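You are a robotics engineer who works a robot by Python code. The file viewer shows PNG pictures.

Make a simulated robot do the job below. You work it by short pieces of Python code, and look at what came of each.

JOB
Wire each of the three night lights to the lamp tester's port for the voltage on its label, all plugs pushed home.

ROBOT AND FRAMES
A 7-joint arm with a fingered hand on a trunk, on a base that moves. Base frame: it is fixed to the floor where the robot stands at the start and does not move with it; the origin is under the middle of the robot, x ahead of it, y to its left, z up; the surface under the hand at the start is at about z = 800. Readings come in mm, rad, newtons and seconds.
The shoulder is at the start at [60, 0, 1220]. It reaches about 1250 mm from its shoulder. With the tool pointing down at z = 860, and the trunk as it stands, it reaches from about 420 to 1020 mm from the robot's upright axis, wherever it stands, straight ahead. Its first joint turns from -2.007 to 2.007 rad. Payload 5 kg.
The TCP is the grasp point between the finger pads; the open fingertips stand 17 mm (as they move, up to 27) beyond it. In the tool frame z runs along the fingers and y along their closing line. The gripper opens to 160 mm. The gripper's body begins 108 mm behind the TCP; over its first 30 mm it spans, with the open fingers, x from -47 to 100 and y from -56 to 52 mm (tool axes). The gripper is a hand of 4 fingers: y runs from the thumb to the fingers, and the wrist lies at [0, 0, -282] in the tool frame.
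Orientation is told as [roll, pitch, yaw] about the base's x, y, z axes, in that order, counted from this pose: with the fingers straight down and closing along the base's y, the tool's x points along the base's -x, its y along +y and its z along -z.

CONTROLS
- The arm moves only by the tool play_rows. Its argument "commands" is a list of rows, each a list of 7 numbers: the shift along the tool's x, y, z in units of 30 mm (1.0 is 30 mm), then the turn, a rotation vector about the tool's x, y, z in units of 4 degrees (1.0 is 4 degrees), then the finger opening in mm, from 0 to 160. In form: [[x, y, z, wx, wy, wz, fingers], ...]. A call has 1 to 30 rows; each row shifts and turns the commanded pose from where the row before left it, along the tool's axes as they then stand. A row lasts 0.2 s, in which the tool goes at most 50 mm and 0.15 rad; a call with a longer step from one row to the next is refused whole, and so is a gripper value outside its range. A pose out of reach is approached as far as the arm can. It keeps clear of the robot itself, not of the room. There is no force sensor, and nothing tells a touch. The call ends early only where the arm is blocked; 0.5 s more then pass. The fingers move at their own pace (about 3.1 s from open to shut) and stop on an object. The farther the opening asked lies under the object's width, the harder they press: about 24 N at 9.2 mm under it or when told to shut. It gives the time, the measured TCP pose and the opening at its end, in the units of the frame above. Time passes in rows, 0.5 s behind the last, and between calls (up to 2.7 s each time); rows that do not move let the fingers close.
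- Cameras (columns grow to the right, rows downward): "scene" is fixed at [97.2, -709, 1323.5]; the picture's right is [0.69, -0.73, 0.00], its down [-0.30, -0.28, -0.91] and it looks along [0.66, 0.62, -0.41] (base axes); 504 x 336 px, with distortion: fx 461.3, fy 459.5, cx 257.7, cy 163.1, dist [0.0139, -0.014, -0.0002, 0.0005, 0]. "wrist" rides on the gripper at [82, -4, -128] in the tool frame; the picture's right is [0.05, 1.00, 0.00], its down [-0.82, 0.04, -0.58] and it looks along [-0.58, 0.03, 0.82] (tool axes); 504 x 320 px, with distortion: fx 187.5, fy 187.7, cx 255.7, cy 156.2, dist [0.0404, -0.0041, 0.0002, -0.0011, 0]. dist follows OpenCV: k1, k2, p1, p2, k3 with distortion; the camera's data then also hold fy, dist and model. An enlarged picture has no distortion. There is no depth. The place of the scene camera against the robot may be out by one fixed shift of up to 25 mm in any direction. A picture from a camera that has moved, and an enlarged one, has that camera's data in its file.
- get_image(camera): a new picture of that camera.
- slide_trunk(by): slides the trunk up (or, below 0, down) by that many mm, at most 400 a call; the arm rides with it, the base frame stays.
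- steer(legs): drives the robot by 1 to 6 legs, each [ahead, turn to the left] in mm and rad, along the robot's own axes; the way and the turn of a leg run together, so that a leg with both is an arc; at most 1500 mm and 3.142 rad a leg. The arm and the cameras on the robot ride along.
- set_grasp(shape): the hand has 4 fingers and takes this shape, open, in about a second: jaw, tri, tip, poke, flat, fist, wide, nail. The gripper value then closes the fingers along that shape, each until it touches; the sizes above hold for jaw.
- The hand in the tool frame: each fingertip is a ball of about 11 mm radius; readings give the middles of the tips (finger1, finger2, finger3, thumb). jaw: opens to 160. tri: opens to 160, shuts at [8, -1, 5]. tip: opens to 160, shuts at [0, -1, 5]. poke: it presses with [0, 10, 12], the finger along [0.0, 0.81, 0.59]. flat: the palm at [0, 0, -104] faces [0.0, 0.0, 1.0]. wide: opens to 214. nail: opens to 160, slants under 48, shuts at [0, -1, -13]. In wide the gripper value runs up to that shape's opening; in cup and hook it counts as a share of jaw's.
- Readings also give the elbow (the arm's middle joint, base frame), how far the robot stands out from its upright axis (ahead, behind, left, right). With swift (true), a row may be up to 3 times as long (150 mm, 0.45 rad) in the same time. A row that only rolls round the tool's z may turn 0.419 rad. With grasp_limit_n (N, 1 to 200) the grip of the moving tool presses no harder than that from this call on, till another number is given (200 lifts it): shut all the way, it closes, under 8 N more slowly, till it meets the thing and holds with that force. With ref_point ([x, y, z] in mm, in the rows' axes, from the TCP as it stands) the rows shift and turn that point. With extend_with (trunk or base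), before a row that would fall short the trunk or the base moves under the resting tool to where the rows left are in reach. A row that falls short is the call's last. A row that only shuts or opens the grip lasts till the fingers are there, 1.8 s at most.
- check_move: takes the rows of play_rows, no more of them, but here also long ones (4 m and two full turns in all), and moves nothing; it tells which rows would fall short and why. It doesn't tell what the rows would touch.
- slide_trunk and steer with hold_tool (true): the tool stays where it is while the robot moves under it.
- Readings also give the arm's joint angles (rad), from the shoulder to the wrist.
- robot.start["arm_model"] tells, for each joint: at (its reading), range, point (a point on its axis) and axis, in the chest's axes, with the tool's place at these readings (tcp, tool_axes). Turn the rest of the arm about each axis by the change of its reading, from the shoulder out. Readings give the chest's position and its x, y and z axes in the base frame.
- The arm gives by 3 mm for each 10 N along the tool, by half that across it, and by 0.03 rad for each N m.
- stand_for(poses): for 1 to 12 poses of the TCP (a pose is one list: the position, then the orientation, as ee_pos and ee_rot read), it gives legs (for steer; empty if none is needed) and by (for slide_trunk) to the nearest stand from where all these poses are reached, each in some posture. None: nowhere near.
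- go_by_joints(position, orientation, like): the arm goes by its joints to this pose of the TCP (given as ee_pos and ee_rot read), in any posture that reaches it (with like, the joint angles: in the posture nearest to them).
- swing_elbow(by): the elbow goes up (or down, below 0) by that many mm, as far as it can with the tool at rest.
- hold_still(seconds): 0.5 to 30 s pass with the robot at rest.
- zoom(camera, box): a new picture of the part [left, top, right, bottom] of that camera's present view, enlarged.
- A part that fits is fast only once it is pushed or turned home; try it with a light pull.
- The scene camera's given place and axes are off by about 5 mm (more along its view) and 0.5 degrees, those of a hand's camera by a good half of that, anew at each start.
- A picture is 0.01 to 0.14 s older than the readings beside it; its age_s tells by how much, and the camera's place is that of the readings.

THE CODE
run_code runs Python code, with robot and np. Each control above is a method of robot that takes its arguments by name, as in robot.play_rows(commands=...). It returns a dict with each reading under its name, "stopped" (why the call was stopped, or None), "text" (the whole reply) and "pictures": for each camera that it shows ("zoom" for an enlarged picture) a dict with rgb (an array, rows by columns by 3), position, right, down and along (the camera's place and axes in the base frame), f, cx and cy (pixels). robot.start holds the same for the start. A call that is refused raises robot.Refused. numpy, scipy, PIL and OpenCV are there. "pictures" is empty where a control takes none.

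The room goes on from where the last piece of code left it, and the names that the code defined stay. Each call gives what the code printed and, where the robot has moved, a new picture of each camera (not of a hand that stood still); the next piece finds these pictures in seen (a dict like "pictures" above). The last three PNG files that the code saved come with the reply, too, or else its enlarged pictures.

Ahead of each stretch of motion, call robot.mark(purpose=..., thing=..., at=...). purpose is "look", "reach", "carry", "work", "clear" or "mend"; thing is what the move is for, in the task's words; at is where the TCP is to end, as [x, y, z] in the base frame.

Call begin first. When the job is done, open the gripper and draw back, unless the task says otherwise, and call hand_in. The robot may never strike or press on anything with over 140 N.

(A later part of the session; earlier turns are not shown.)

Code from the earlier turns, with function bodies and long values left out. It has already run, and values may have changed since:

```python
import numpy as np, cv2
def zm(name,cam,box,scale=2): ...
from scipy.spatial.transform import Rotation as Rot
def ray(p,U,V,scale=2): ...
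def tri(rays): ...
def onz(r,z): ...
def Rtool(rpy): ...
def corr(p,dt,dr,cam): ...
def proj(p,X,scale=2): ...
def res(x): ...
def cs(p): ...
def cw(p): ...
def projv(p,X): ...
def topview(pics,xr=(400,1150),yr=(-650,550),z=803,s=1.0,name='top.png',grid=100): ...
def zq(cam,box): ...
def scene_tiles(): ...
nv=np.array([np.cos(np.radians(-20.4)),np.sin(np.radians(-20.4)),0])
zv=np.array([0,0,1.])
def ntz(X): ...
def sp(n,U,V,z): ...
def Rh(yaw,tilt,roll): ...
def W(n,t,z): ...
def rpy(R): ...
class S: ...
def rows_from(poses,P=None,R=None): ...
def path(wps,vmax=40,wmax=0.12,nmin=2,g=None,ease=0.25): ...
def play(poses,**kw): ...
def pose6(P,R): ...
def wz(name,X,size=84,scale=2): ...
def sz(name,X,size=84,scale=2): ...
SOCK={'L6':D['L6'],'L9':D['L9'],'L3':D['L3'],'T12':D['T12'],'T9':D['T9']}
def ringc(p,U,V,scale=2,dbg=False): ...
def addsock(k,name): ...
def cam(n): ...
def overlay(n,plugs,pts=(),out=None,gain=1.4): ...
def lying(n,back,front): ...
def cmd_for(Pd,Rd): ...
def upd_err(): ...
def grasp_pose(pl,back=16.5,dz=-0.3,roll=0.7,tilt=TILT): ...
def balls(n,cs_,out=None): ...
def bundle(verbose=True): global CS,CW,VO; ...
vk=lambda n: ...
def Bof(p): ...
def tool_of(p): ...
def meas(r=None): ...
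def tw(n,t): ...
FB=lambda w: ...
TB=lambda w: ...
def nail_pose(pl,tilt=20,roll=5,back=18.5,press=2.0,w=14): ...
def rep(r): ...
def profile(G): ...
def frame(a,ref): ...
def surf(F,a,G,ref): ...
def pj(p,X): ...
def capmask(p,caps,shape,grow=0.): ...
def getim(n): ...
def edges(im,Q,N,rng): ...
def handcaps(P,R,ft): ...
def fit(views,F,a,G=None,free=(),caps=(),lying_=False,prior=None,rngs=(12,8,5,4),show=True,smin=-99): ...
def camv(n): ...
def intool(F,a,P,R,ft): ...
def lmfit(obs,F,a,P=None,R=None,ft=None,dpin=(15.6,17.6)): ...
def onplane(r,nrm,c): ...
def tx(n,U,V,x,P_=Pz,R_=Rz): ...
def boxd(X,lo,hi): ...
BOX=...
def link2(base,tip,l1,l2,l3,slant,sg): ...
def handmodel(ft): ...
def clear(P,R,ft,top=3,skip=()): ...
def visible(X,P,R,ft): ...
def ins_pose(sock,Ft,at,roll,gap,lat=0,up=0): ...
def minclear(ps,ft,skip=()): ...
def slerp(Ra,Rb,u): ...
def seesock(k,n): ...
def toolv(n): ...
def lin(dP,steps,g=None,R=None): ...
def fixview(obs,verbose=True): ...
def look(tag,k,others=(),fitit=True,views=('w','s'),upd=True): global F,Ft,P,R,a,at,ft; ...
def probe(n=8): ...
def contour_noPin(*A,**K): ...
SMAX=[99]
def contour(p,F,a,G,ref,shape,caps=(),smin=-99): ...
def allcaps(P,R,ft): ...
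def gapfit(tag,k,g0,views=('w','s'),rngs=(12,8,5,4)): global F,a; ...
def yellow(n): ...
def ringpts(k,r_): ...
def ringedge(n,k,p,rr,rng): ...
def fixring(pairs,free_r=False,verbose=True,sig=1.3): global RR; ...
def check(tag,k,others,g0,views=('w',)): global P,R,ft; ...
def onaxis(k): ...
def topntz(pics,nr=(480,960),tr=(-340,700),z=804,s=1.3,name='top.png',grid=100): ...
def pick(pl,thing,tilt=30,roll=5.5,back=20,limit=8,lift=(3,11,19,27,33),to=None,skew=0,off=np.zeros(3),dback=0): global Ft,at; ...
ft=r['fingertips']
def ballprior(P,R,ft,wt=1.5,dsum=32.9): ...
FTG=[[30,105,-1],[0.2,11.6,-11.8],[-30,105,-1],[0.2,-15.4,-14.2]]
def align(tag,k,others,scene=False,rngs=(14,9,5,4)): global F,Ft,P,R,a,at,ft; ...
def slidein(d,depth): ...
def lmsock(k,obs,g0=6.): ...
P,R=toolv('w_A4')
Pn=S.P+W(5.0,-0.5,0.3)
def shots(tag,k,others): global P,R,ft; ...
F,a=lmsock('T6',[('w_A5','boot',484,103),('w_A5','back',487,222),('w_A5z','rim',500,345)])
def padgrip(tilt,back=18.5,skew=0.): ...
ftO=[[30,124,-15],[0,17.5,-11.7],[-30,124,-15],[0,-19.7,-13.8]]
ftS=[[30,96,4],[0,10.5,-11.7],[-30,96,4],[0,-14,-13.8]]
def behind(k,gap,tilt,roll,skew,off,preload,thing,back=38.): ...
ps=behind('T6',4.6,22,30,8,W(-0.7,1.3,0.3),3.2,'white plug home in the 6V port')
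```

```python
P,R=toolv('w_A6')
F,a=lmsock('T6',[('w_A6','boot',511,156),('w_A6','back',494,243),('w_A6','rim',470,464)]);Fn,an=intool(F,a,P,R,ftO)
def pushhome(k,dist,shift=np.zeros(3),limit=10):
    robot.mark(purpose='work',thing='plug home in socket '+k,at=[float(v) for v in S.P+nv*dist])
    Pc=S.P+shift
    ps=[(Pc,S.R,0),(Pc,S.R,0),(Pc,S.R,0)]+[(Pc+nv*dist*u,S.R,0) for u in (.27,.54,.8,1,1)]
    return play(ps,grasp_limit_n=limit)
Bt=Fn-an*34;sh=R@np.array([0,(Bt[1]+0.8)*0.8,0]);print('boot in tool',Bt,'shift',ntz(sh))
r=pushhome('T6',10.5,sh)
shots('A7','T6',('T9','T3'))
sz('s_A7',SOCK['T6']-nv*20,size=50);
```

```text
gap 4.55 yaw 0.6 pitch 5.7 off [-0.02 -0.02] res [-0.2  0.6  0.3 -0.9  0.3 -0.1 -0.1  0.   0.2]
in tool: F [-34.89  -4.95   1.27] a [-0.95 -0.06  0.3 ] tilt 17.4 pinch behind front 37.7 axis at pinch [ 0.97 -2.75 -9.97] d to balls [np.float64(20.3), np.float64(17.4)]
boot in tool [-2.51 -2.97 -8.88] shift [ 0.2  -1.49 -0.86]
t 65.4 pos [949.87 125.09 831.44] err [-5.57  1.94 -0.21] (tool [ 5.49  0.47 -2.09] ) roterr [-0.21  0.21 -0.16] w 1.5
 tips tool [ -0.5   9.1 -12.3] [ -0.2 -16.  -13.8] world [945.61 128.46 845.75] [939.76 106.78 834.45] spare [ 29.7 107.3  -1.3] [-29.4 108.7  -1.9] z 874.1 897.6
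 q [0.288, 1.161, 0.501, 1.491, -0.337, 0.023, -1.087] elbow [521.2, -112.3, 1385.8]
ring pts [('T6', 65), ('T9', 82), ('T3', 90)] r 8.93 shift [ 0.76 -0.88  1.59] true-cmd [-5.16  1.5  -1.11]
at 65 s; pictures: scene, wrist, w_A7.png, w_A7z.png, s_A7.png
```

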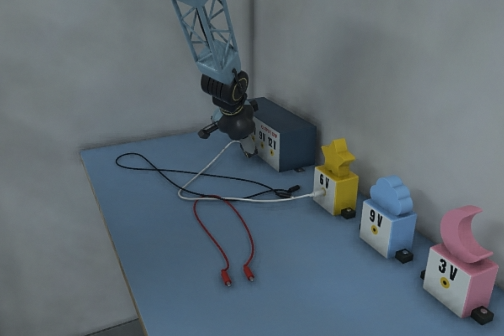

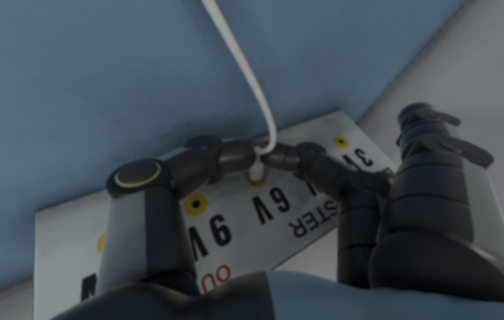

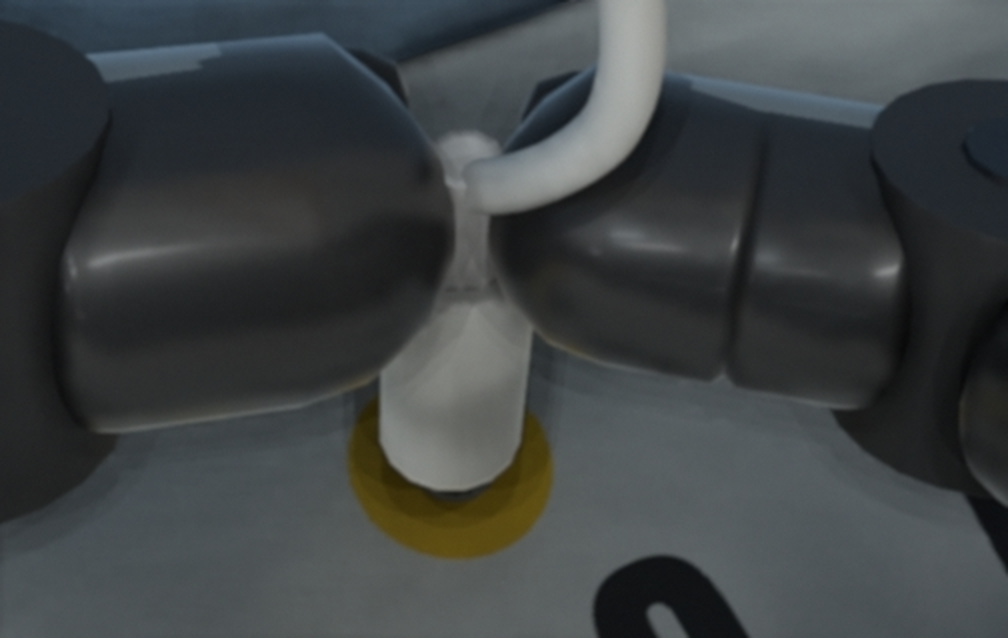

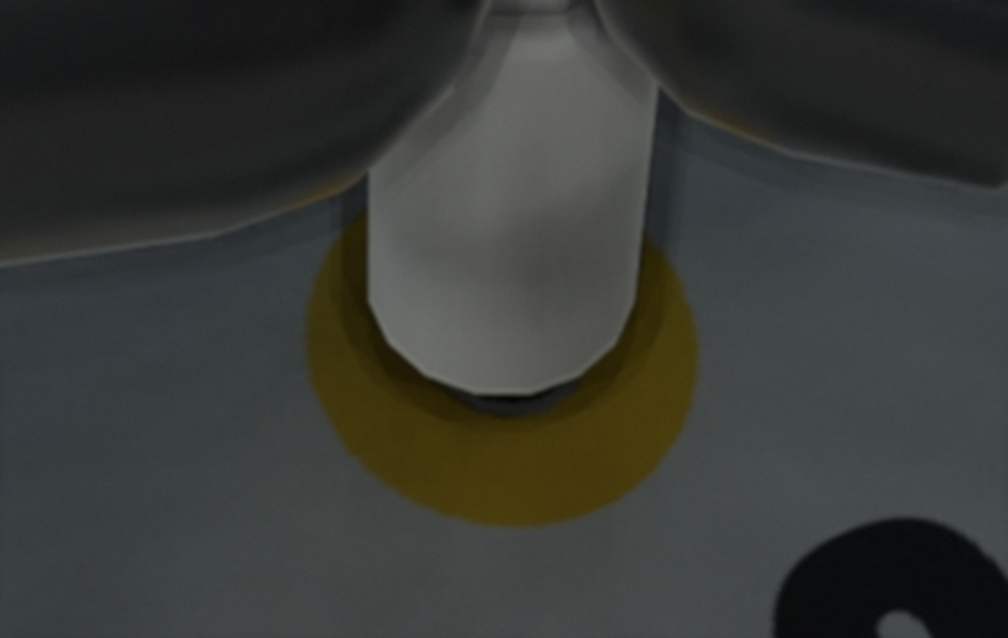

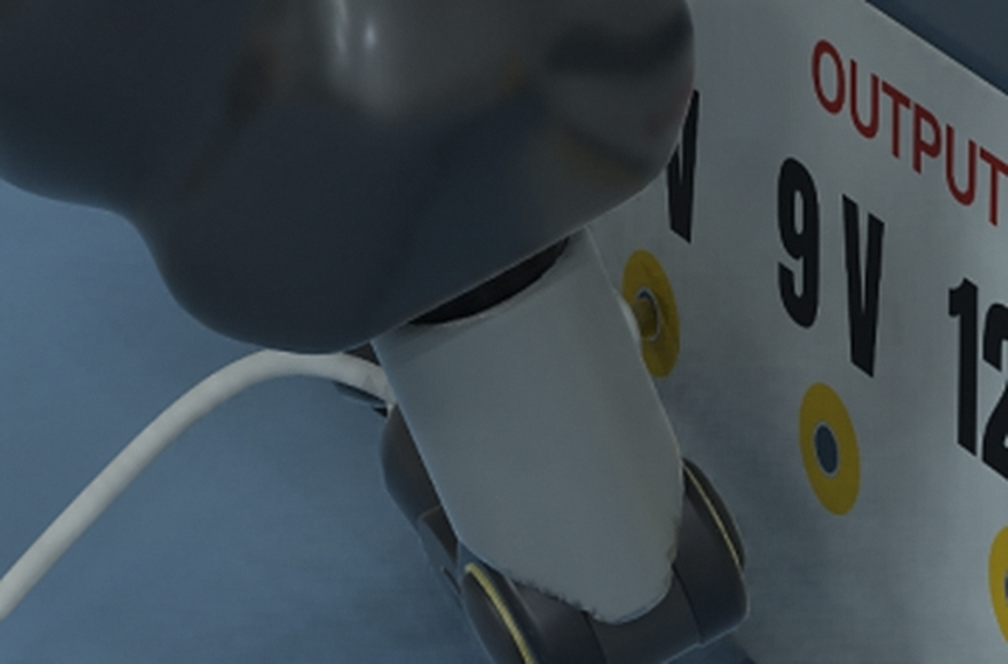

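```python
F,a=lmsock('T6',[('w_A7','boot',468,160),('w_A7z','rim',505,394),('w_A7z','front',503,296)]);Fn,an=intool(F,a,P,R,ft)
overlay('w_A7',[(F,a)],gain=1.8);print(clear(P,R,ft,3),ntz(F-a*34-SOCK['T6']))
```

```text
gap 4.0 yaw 3.6 pitch 9.2 off [-0.01 -0.17] res [ 0.1 -0.6  2.1  0.1 -2.1 -0.1 -0.7  0.1  0.3]
in tool: F [-30.31  -2.53  -1.77] a [-0.96  0.02  0.27] tilt 15.8 pinch behind front 31.9 axis at pinch [  0.39  -3.11 -10.48] d to balls [np.float64(12.4), np.float64(13.3)]
[(5.9, 'front', 'tester'), (10.0, 'thumb', 'table'), (18.8, 'thumb', 'tester')] [-37.44  -2.37  -6.2 ]
at 65 s; pictures: w_A7_o.png
```

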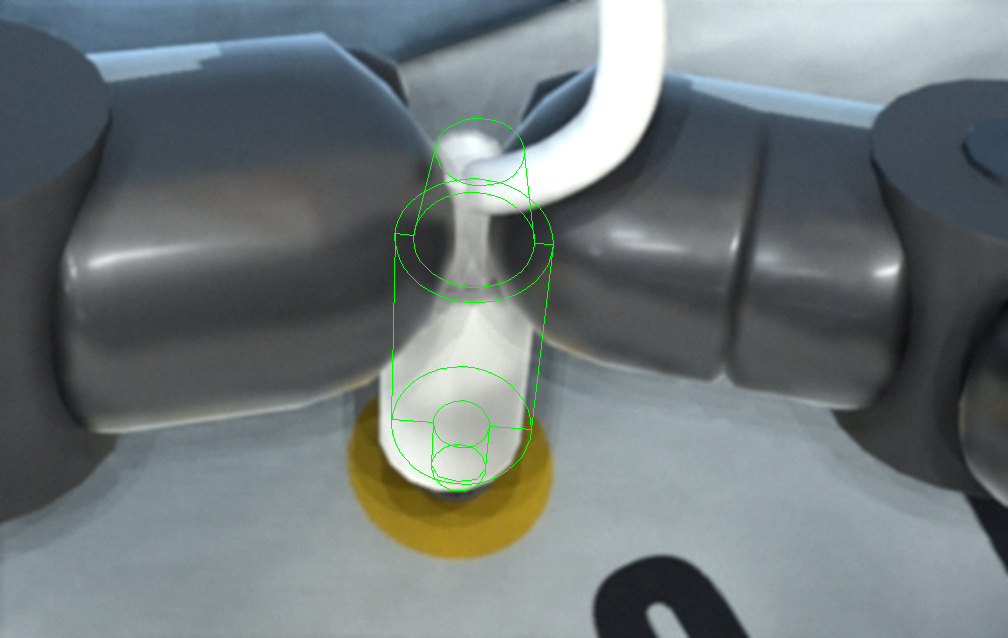

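```python
robot.mark(purpose='work',thing='white plug home in the 6V port',at=[float(v) for v in S.P+W(0,2.2,5.5)])
P_=S.P.copy()
ps=[(P_+W(*d),S.R,0) for d in ((-1.5,0.8,2),(-1.5,1.6,4),(-0.5,2.2,5.4),(1.5,2.2,5.6),(3,2.2,5.6),(4,2.2,5.6),(4,2.2,5.6))]
r=play(ps)
shots('A8','T6',('T9','T3'))
sz('s_A8',SOCK['T6']-nv*20,size=50);
```

```text
t 66.9 pos [954.31 124.45 835.66] err [-5.64  0.63 -1.59] (tool [ 5.55 -1.34 -1.47] ) roterr [-0.08  0.34 -0.16] w 1.1
 tips tool [ -0.5   9.1 -12.3] [  0.2 -17.2 -14.2] world [950.09 127.79 849.99] [943.44 105.14 838.22] spare [29.3 94.2  4.4] [-30.3  95.3   4.3] z 867.8 890.8
 q [0.288, 1.159, 0.506, 1.48, -0.339, 0.037, -1.087] elbow [521.2, -114.3, 1386.8]
ring pts [('T6', 52), ('T9', 49), ('T3', 90)] r 8.93 shift [ 1.55 -0.9   1.21] true-cmd [-5.2   0.69 -2.02]
at 67 s; pictures: scene, wrist, w_A8.png, w_A8z.png, s_A8.png
```

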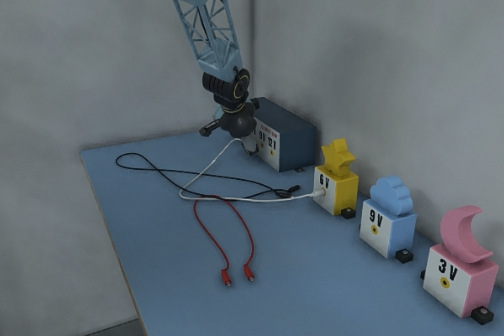

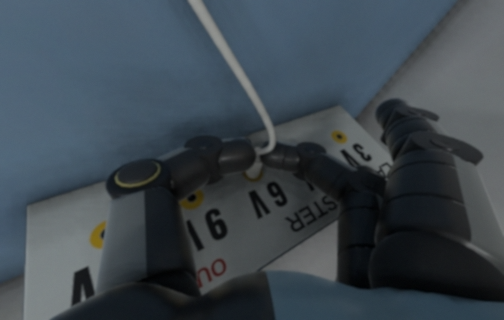

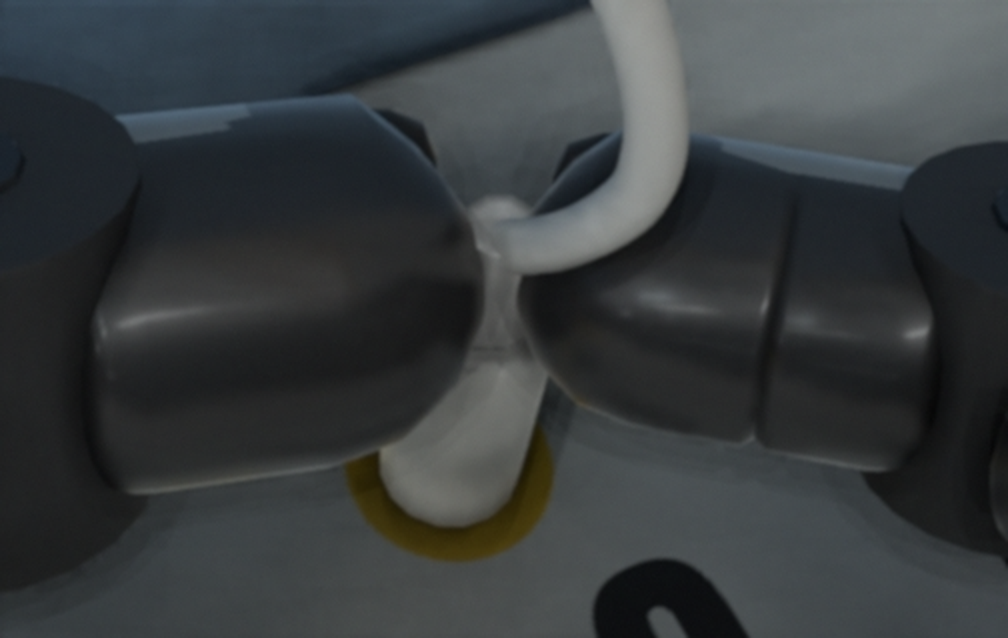

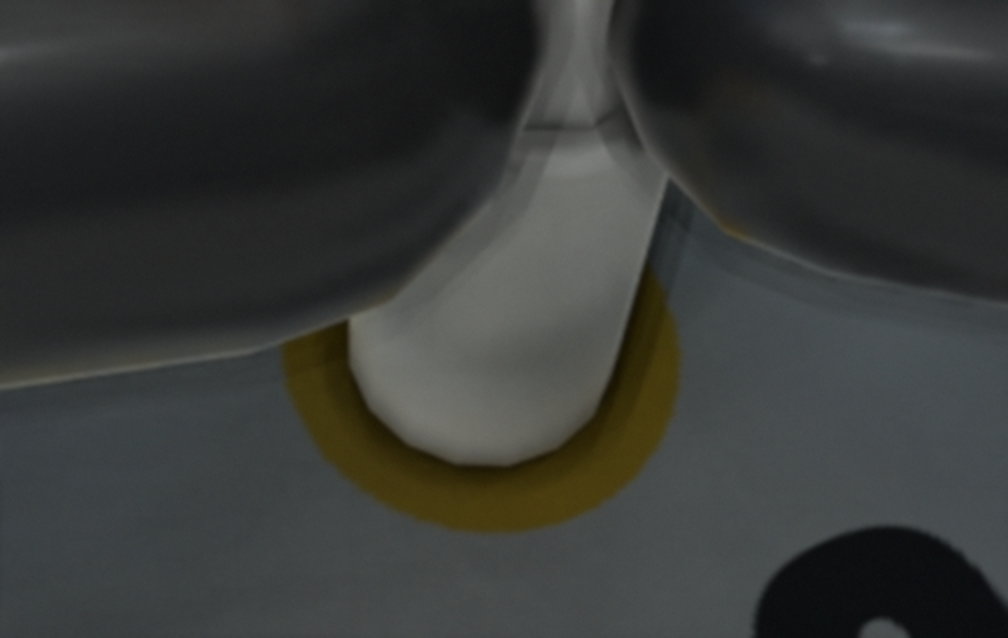

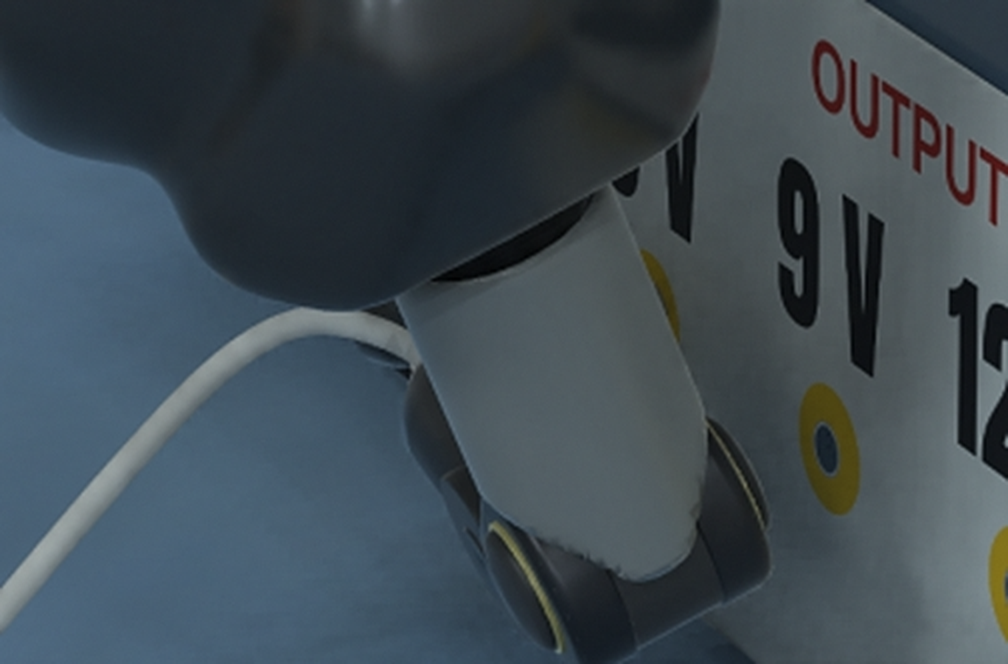

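```python
def pull_release(k,preload,sink,name,out=(-14,0,45),Rout=None):
    robot.mark(purpose='work',thing='light pull on the '+name,at=[float(v) for v in S.P-nv*(preload+2.4)])
    P1=S.P-nv*preload-zv*sink
    ps=[((S.P+P1)/2,S.R,0),(P1,S.R,0),(P1,S.R,0),(P1-nv*1.2,S.R,0),(P1-nv*2.4,S.R,0),(P1-nv*2.4,S.R,0)]
    play(ps,grasp_limit_n=4)
    robot.mark(purpose='clear',thing=name,at=[float(v) for v in S.P+W(*out)])
    Rout=S.R if Rout is None else Rout
    return play([(S.P,S.R,16)]+path([(S.P-S.R[:,2]*14+nv*4,S.R),(S.P+W(*out),Rout)],vmax=14,g=16))
r=pull_release('T6',4.5,1.8,'white plug in the 6V port',out=(-20,-22,50))
check('A9','T6',('T9','T3'),0.0)
topntz(scene_tiles())
```

```text
t 68.6 pos [954.18 126.99 834.2 ] err [ 0.69  0.77 -1.25] (tool [0.21 0.16 1.6 ] ) roterr [-0.03  0.2  -0.17] w 1.7
 tips tool [ -0.2   9.3 -10.4] [  0.2 -17.2 -14.2] world [950.7  131.26 847.02] [943.3  107.68 836.72] spare [ 30.2 104.2   0. ] [-29.7 104.5  -0.1] z 874.4 897.2
 q [0.286, 1.157, 0.503, 1.485, -0.337, 0.03, -1.084] elbow [519.3, -113.8, 1386.0]
t 71.1 pos [926.16 113.95 885.28] err [-0.91  1.38 -0.16] (tool [1.37 0.92 0.12] ) roterr [-0.18  0.19 -0.07] w 16.3
 tips tool [  0.3  18.7 -11.2] [ -0.1 -21.8 -13.6] world [923.63 126.16 903.17] [915.    90.81 885.22] spare [ 29.7 125.3 -13.8] [-30.2 125.5 -14.6] z 946.7 970.0
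 q [0.332, 1.047, 0.524, 1.606, -0.333, 0.024, -1.072] elbow [493.6, -123.7, 1438.1]
ring pts [('T6', 32), ('T9', 0), ('T3', 90)] r 8.93 shift [1.23 0.23 0.66] true-cmd [-0.81  2.18  0.39]
fit med res 0.14 F [978.81 109.99 842.92] yaw -20.5 pitch 1.4 {}
in tool: F [-28.79 -15.49  58.94] a [-0.93 -0.1   0.35] tilt 20.6 pinch behind front 53.4 axis at pinch [20.89 -9.87 40.18] d to balls [np.float64(62.3), np.float64(58.9)]
A9 front face rel socket [ 0.17 -0.05  0.  ] axis [ 1.   -0.    0.03]
at 71 s; pictures: scene, wrist, w_A9.png, w_A9_f.png, top.png
```

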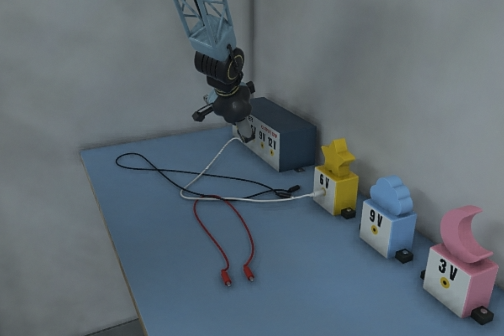

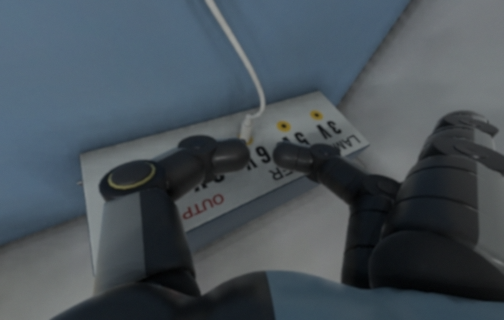

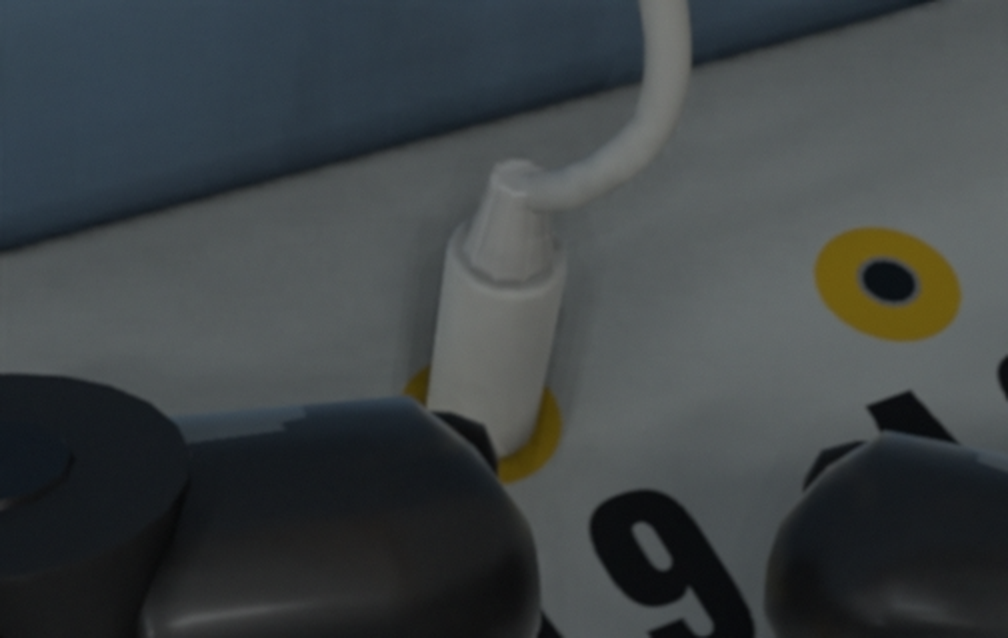

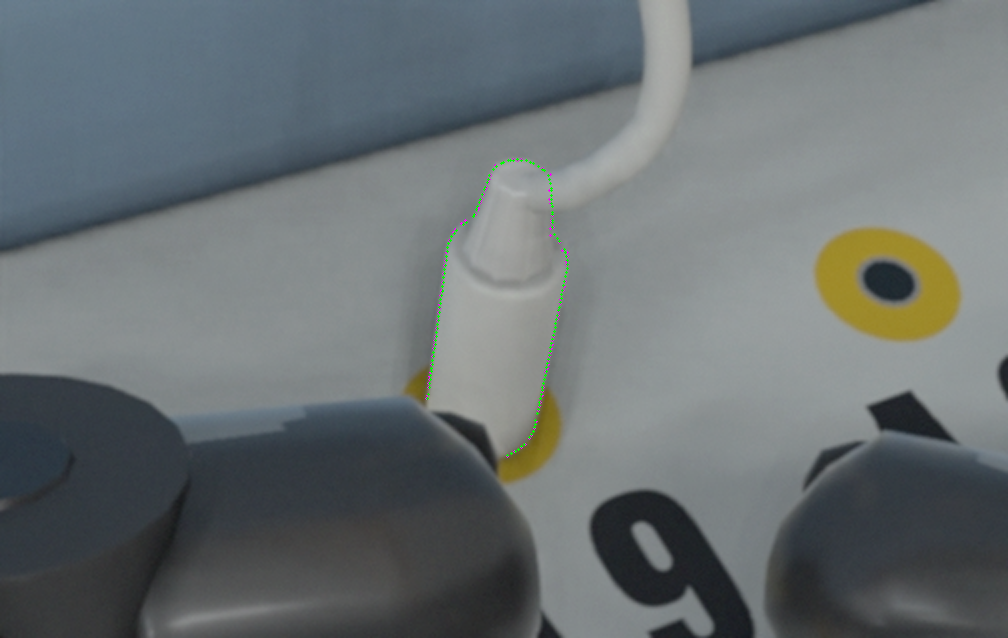

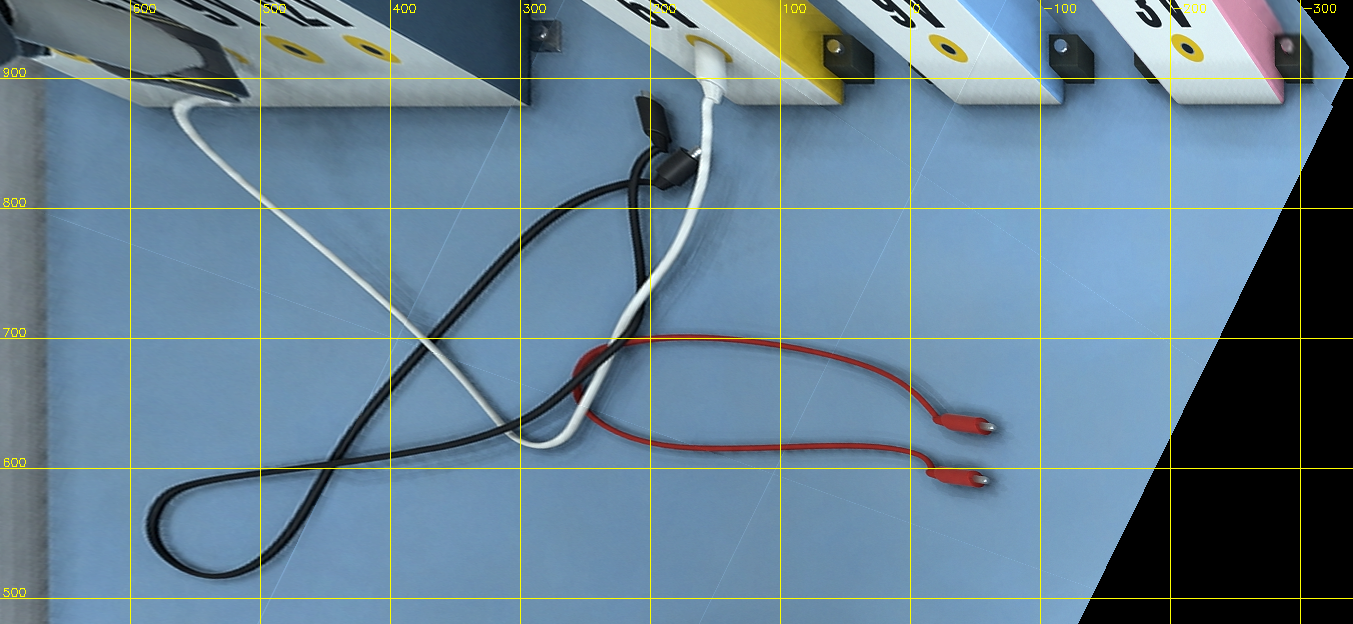

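```python
BOX['plugT6']=([843,438,837],[880,451,849])
sz('s_K0',W(850,190,807),size=44)
k2=lying('w_blk2',(511,315),(478,455));k1=lying('w_blk2',(556,83),(328,227))
SMAX[0]=99
F,a,_=fit(['w_blk2'],*k2,lying_=True,rngs=(10,6,4),show=False);k2=(F,a);print(ntz(F),ntz(a))
F,a,_=fit(['w_blk2'],*k1,lying_=True,rngs=(10,6,4));k1=(F,a);print(ntz(F),ntz(a))
overlay('s_K0',[k1,k2],gain=2)
def skewpose(pl,skew,**kw):
    F_,a_=pl;back=kw.get('back',20);a2=Rot.from_euler('z',skew,degrees=True).apply(a_)
    return nail_pose((F_-a_*back+a2*back,a2),w=16,**kw)
ftO=[[30,124,-15],[0,18,-11.7],[-30,124,-15],[0,-20.2,-13.8]]
SK=[(x,'table') for x in ('thumb','finger','rear','front')]
for tilt in (20,28,35):
  for sk in (0,4,8):
    Pd,Rd=skewpose(k2,sk,tilt=tilt,roll=4.5);print(tilt,sk,clear(Pd,Rd,ftO,3,SK),clear(Pd,Rd,FTG,2,SK))
```

```text
len 25.3 yaw -7.9 mid [ 874.64 -120.23  807.  ] [861.69 192.18 807.  ]
len 25.4 yaw -70.2 mid [ 833.56 -126.93  807.  ] [825.52 171.58 807.  ]
fit med res 0.69 F [ 888.78 -122.59  806.97] yaw -9.1 pitch 0.2 {}
[875.77 194.91 806.97] [0.98 0.2  0.  ]
fit med res 0.39 F [ 836.94 -139.35  807.  ] yaw -72.1 pitch -0.1 {}
[833.02 161.12 807.  ] [ 0.62 -0.78 -0.  ]
20 0 [(1.5, 'thumb', 'plugL6'), (1.6, 'thumb', 'L6'), (9.3, 'front', 'tester')] [(0.7, 'front', 'tester'), (1.9, 'thumb', 'L6')]
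20 4 [(-3.3, 'thumb', 'L6'), (1.9, 'thumb', 'plugL6'), (12.3, 'palm', 'L6fig')] [(-2.9, 'thumb', 'L6'), (4.4, 'thumb', 'plugL6')]
20 8 [(-8.3, 'thumb', 'L6'), (2.6, 'thumb', 'plugL6'), (8.8, 'palm', 'L6fig')] [(-7.7, 'thumb', 'L6'), (5.1, 'thumb', 'plugL6')]
28 0 [(0.5, 'thumb', 'plugL6'), (3.6, 'thumb', 'L6'), (11.2, 'front', 'tester')] [(0.9, 'front', 'tester'), (3.1, 'thumb', 'plugL6')]
28 4 [(0.5, 'thumb', 'plugL6'), (1.0, 'thumb', 'L6'), (14.8, 'thumb', 'L6lug')] [(2.0, 'thumb', 'L6'), (3.1, 'thumb', 'plugL6')]
28 8 [(-3.3, 'thumb', 'L6'), (0.9, 'thumb', 'plugL6'), (11.7, 'thumb', 'L6lug')] [(-2.9, 'thumb', 'L6'), (3.5, 'thumb', 'plugL6')]
35 0 [(-0.2, 'thumb', 'plugL6'), (4.1, 'thumb', 'L6'), (13.2, 'front', 'tester')] [(1.5, 'front', 'tester'), (2.4, 'thumb', 'plugL6')]
35 4 [(-0.5, 'thumb', 'plugL6'), (2.1, 'thumb', 'L6'), (15.5, 'thumb', 'L6lug')] [(2.1, 'thumb', 'plugL6'), (4.8, 'thumb', 'L6')]
35 8 [(-0.8, 'thumb', 'L6'), (-0.4, 'thumb', 'plugL6'), (12.4, 'thumb', 'L6lug')] [(1.1, 'thumb', 'L6'), (2.2, 'thumb', 'plugL6')]
at 71 s; pictures: s_K0.png, w_blk2_f.png, s_K0_o.png
```

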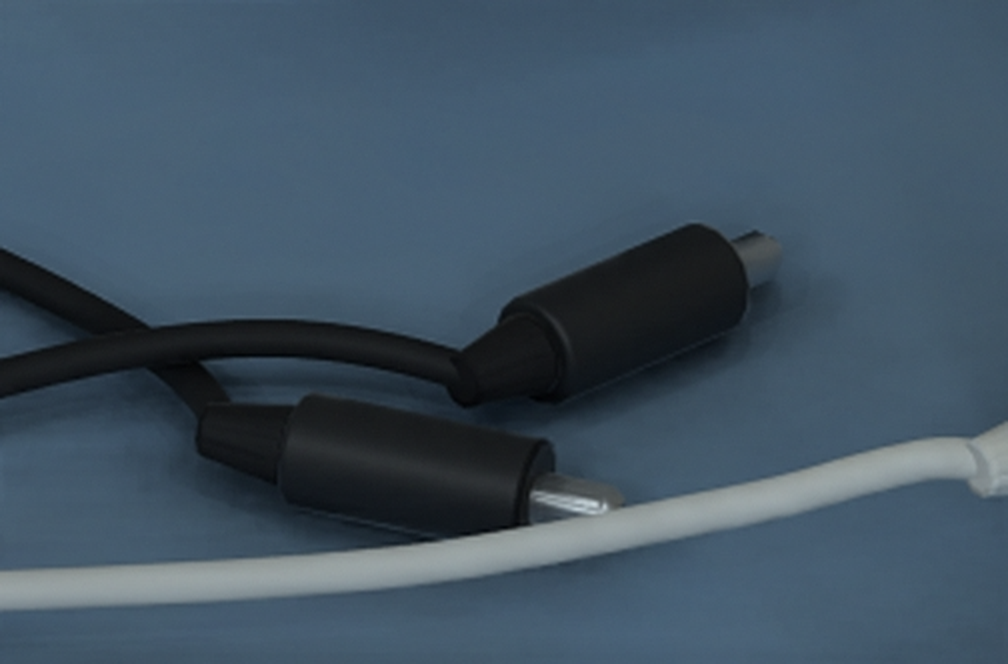

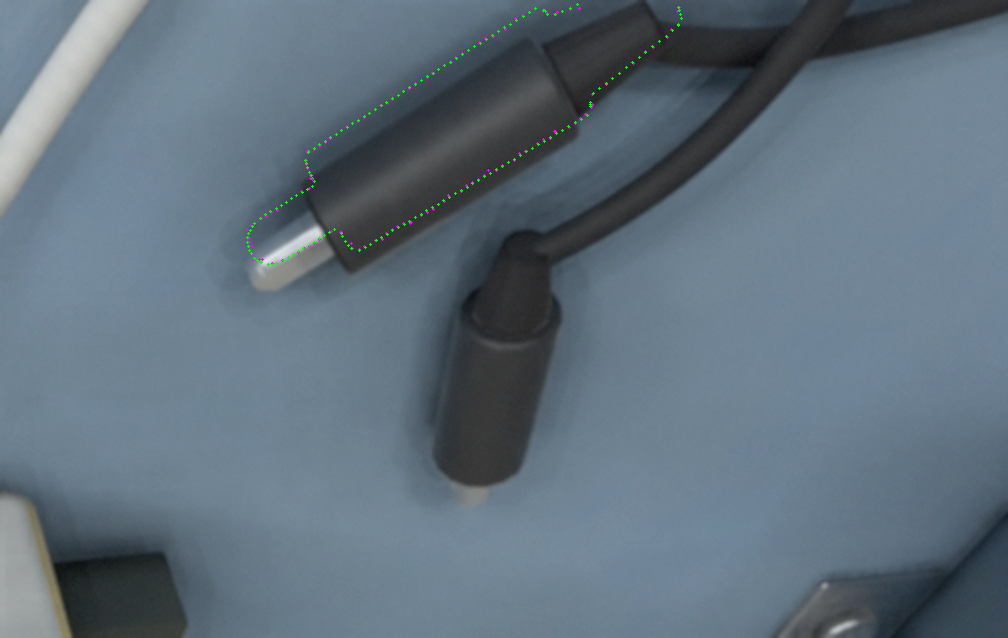

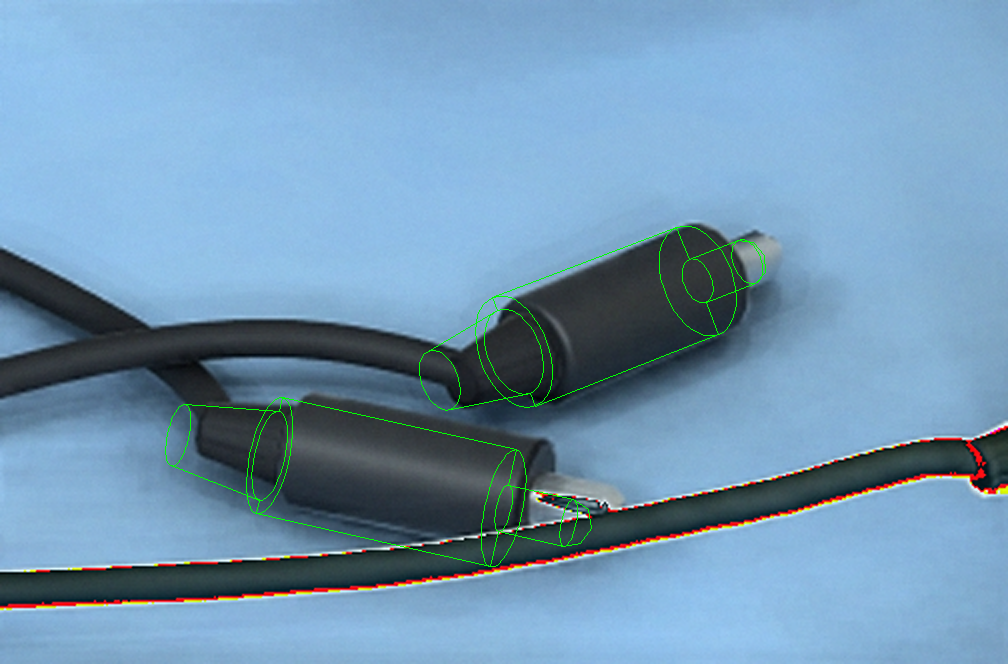

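```python
cam=camv
k2=lying('w_blk2',(511,315),(478,455));k1=lying('w_blk2',(556,83),(328,227))
F,a,_=fit(['w_blk2','s_K0'],*k1,lying_=True,rngs=(8,6,4),show=False);k1=(F,a);print(ntz(F),ntz(a))
F,a,_=fit(['w_blk2','s_K0'],*k2,lying_=True,rngs=(8,6,4));k2=(F,a);print(ntz(F),ntz(a))
ft14=[[30,124,-15],[0,17,-11.7],[-30,124,-15],[0,-19.2,-13.8]]
for tilt in (20,24,28):
  for ro in (2,3.5):
   for sk in (-2,0):
    Pd,Rd=skewpose(k2,sk,tilt=tilt,roll=ro);print(tilt,ro,sk,clear(Pd,Rd,ft14,3,SK),clear(Pd,Rd,ft14,2))
```

```text
len 25.5 yaw -8.0 mid [ 877.4  -120.89  807.  ] [864.51 192.53 807.  ]
len 25.6 yaw -70.4 mid [ 835.96 -127.58  807.  ] [828.   171.81 807.  ]
fit med res 0.77 F [ 840.81 -140.04  806.89] yaw -70.9 pitch 0.4 {}
[836.89 161.83 806.89] [ 0.64 -0.77  0.01]
fit med res 1.09 F [ 890.82 -122.67  806.62] yaw -7.9 pitch 0.4 {}
[877.71 195.54 806.62] [0.98 0.22 0.01]
20 2 -2 [(1.0, 'thumb', 'L6'), (4.1, 'thumb', 'plugL6'), (5.7, 'front', 'tester')] [(-3.8, 'rear', 'table'), (-1.2, 'thumb', 'table')]
20 2 0 [(-1.4, 'thumb', 'L6'), (4.2, 'thumb', 'plugL6'), (10.2, 'front', 'tester')] [(-3.8, 'rear', 'table'), (-1.4, 'thumb', 'L6')]
20 3.5 -2 [(0.8, 'thumb', 'L6'), (3.0, 'thumb', 'plugL6'), (5.6, 'front', 'tester')] [(-1.4, 'thumb', 'table'), (-0.2, 'rear', 'table')]
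20 3.5 0 [(-1.7, 'thumb', 'L6'), (3.1, 'thumb', 'plugL6'), (10.0, 'front', 'tester')] [(-1.7, 'thumb', 'L6'), (-1.4, 'thumb', 'table')]
24 2 -2 [(3.0, 'thumb', 'L6'), (3.6, 'thumb', 'plugL6'), (6.6, 'front', 'tester')] [(-5.7, 'rear', 'table'), (-1.1, 'thumb', 'table')]
24 2 0 [(1.2, 'thumb', 'L6'), (3.6, 'thumb', 'plugL6'), (11.1, 'front', 'tester')] [(-5.7, 'rear', 'table'), (-1.1, 'thumb', 'table')]
24 3.5 -2 [(2.5, 'thumb', 'plugL6'), (2.7, 'thumb', 'L6'), (6.5, 'front', 'tester')] [(-2.2, 'rear', 'table'), (-1.3, 'thumb', 'table')]
24 3.5 0 [(0.9, 'thumb', 'L6'), (2.5, 'thumb', 'plugL6'), (10.9, 'front', 'tester')] [(-2.2, 'rear', 'table'), (-1.3, 'thumb', 'table')]
28 2 -2 [(3.1, 'thumb', 'plugL6'), (3.8, 'thumb', 'L6'), (7.7, 'front', 'tester')] [(-7.7, 'rear', 'table'), (-1.2, 'thumb', 'table')]
28 2 0 [(2.3, 'thumb', 'L6'), (3.0, 'thumb', 'plugL6'), (12.1, 'front', 'tester')] [(-7.7, 'rear', 'table'), (-1.2, 'thumb', 'table')]
28 3.5 -2 [(2.1, 'thumb', 'plugL6'), (3.5, 'thumb', 'L6'), (7.5, 'front', 'tester')] [(-4.2, 'rear', 'table'), (-1.4, 'thumb', 'table')]
28 3.5 0 [(2.0, 'thumb', 'L6'), (2.0, 'thumb', 'plugL6'), (11.9, 'front', 'tester')] [(-4.2, 'rear', 'table'), (-1.4, 'thumb', 'table')]
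at 71 s; pictures: w_blk2_f.png, s_K0_f.png
```

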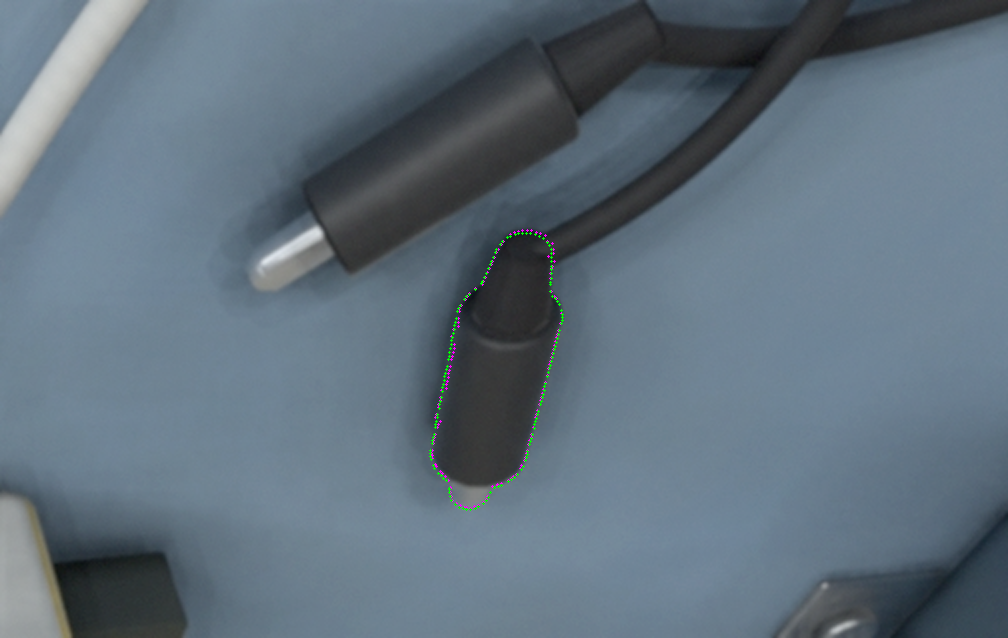

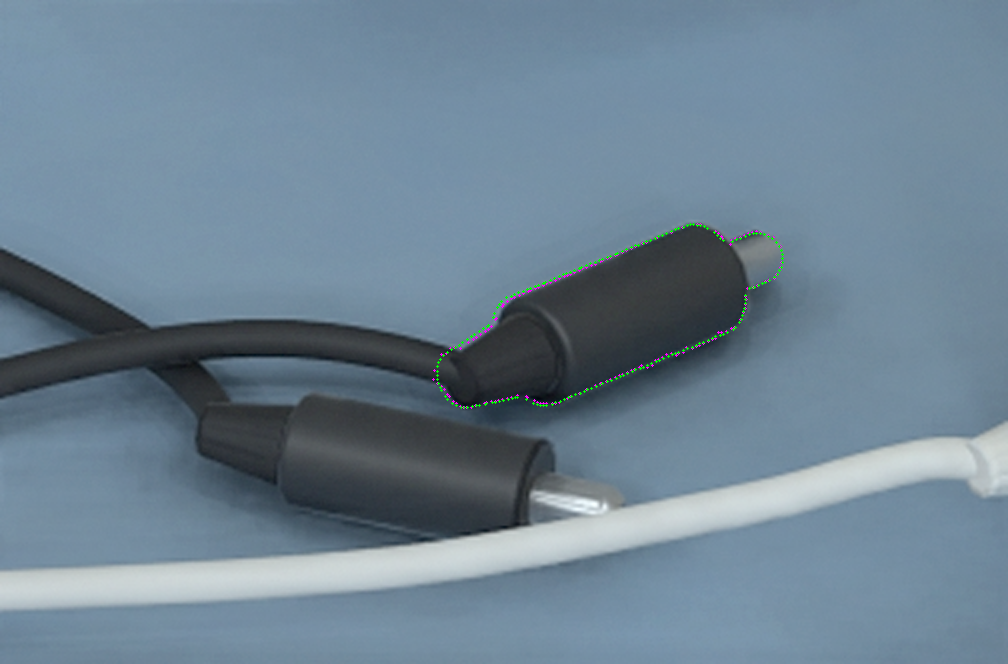

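```python
Pd,Rd=skewpose(k2,-1.5,tilt=26,roll=4)
robot.mark(purpose='reach',thing='first plug of the black lead',at=[float(v) for v in Pd])
ps=path([(W(812,320,895),slerp(S.R,Rd,.55)),(Pd+W(-16,8,52),Rd),(Pd+W(-6,2,32),Rd)],vmax=32,wmax=0.11,g=14)
print(len(ps),[clear(p,R_,ft14,1)[0] for p,R_,g in ps],robot.check_move(commands=rows_from(ps))['text'].splitlines()[0])
assert minclear(ps,ft14)[0]>3
r=play(ps)
wz('w_K1',k2[0]-k2[1]*13,size=84);wz('w_K1L6',SOCK['L6']);wz('w_K1T12',SOCK['T12'])
fixring([('L6','w_K1L6'),('T12','w_K1T12')]);SMAX[0]=99
F,a,_=fit(['w_K1'],*k2,lying_=True,rngs=(20,12,6,4));print(ntz(F),ntz(k2[0]))
```

```text
12 [(37.7, 'thumb', 'tester'), (42.2, 'thumb', 'tester'), (49.0, 'thumb', 'tester'), (54.3, 'thumb', 'tester'), (55.5, 'thumb', 'tester'), (52.9, 'thumb', 'tester'), (50.1, 'front', 'tester'), (38.3, 'front', 'tester'), (29.4, 'front', 'tester'), (18.5, 'thumb', 'L6'), (11.1, 'thumb', 'L6'), (8.9, 'thumb', 'L6')] every row is in reach
t 73.8 pos [ 874.78 -116.41  832.89] err [ 1.66  0.15 -0.85] (tool [-1.07  0.33  1.5 ] ) roterr [ 0.01 -0.02  0.08] w 14.0
 tips tool [ -0.1  17.2 -12. ] [  0.2 -20.2 -14. ] world [871.97 -99.44 844.89] [ 865.56 -136.33  843.94] spare [ 30.6 121.4 -12.3] [-30.2 125.5 -14.6] z 839.0 868.0
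 q [0.281, 0.979, 0.157, 1.66, -0.489, 0.066, -1.154] elbow [481.8, -117.9, 1462.6]
ring pts [('L6', 46), ('T12', 45)] r 8.93 shift [ 0.32  0.25 -0.69] true-cmd [ 0.96  0.94 -0.25]
fit med res 1.61 F [ 890.81 -123.26  806.26] yaw -6.8 pitch 0.4 {}
[877.91 194.99 806.26] [877.71 195.54 806.62]
at 74 s; pictures: scene, wrist, w_K1L6.png, w_K1T12.png, w_K1_f.png
```

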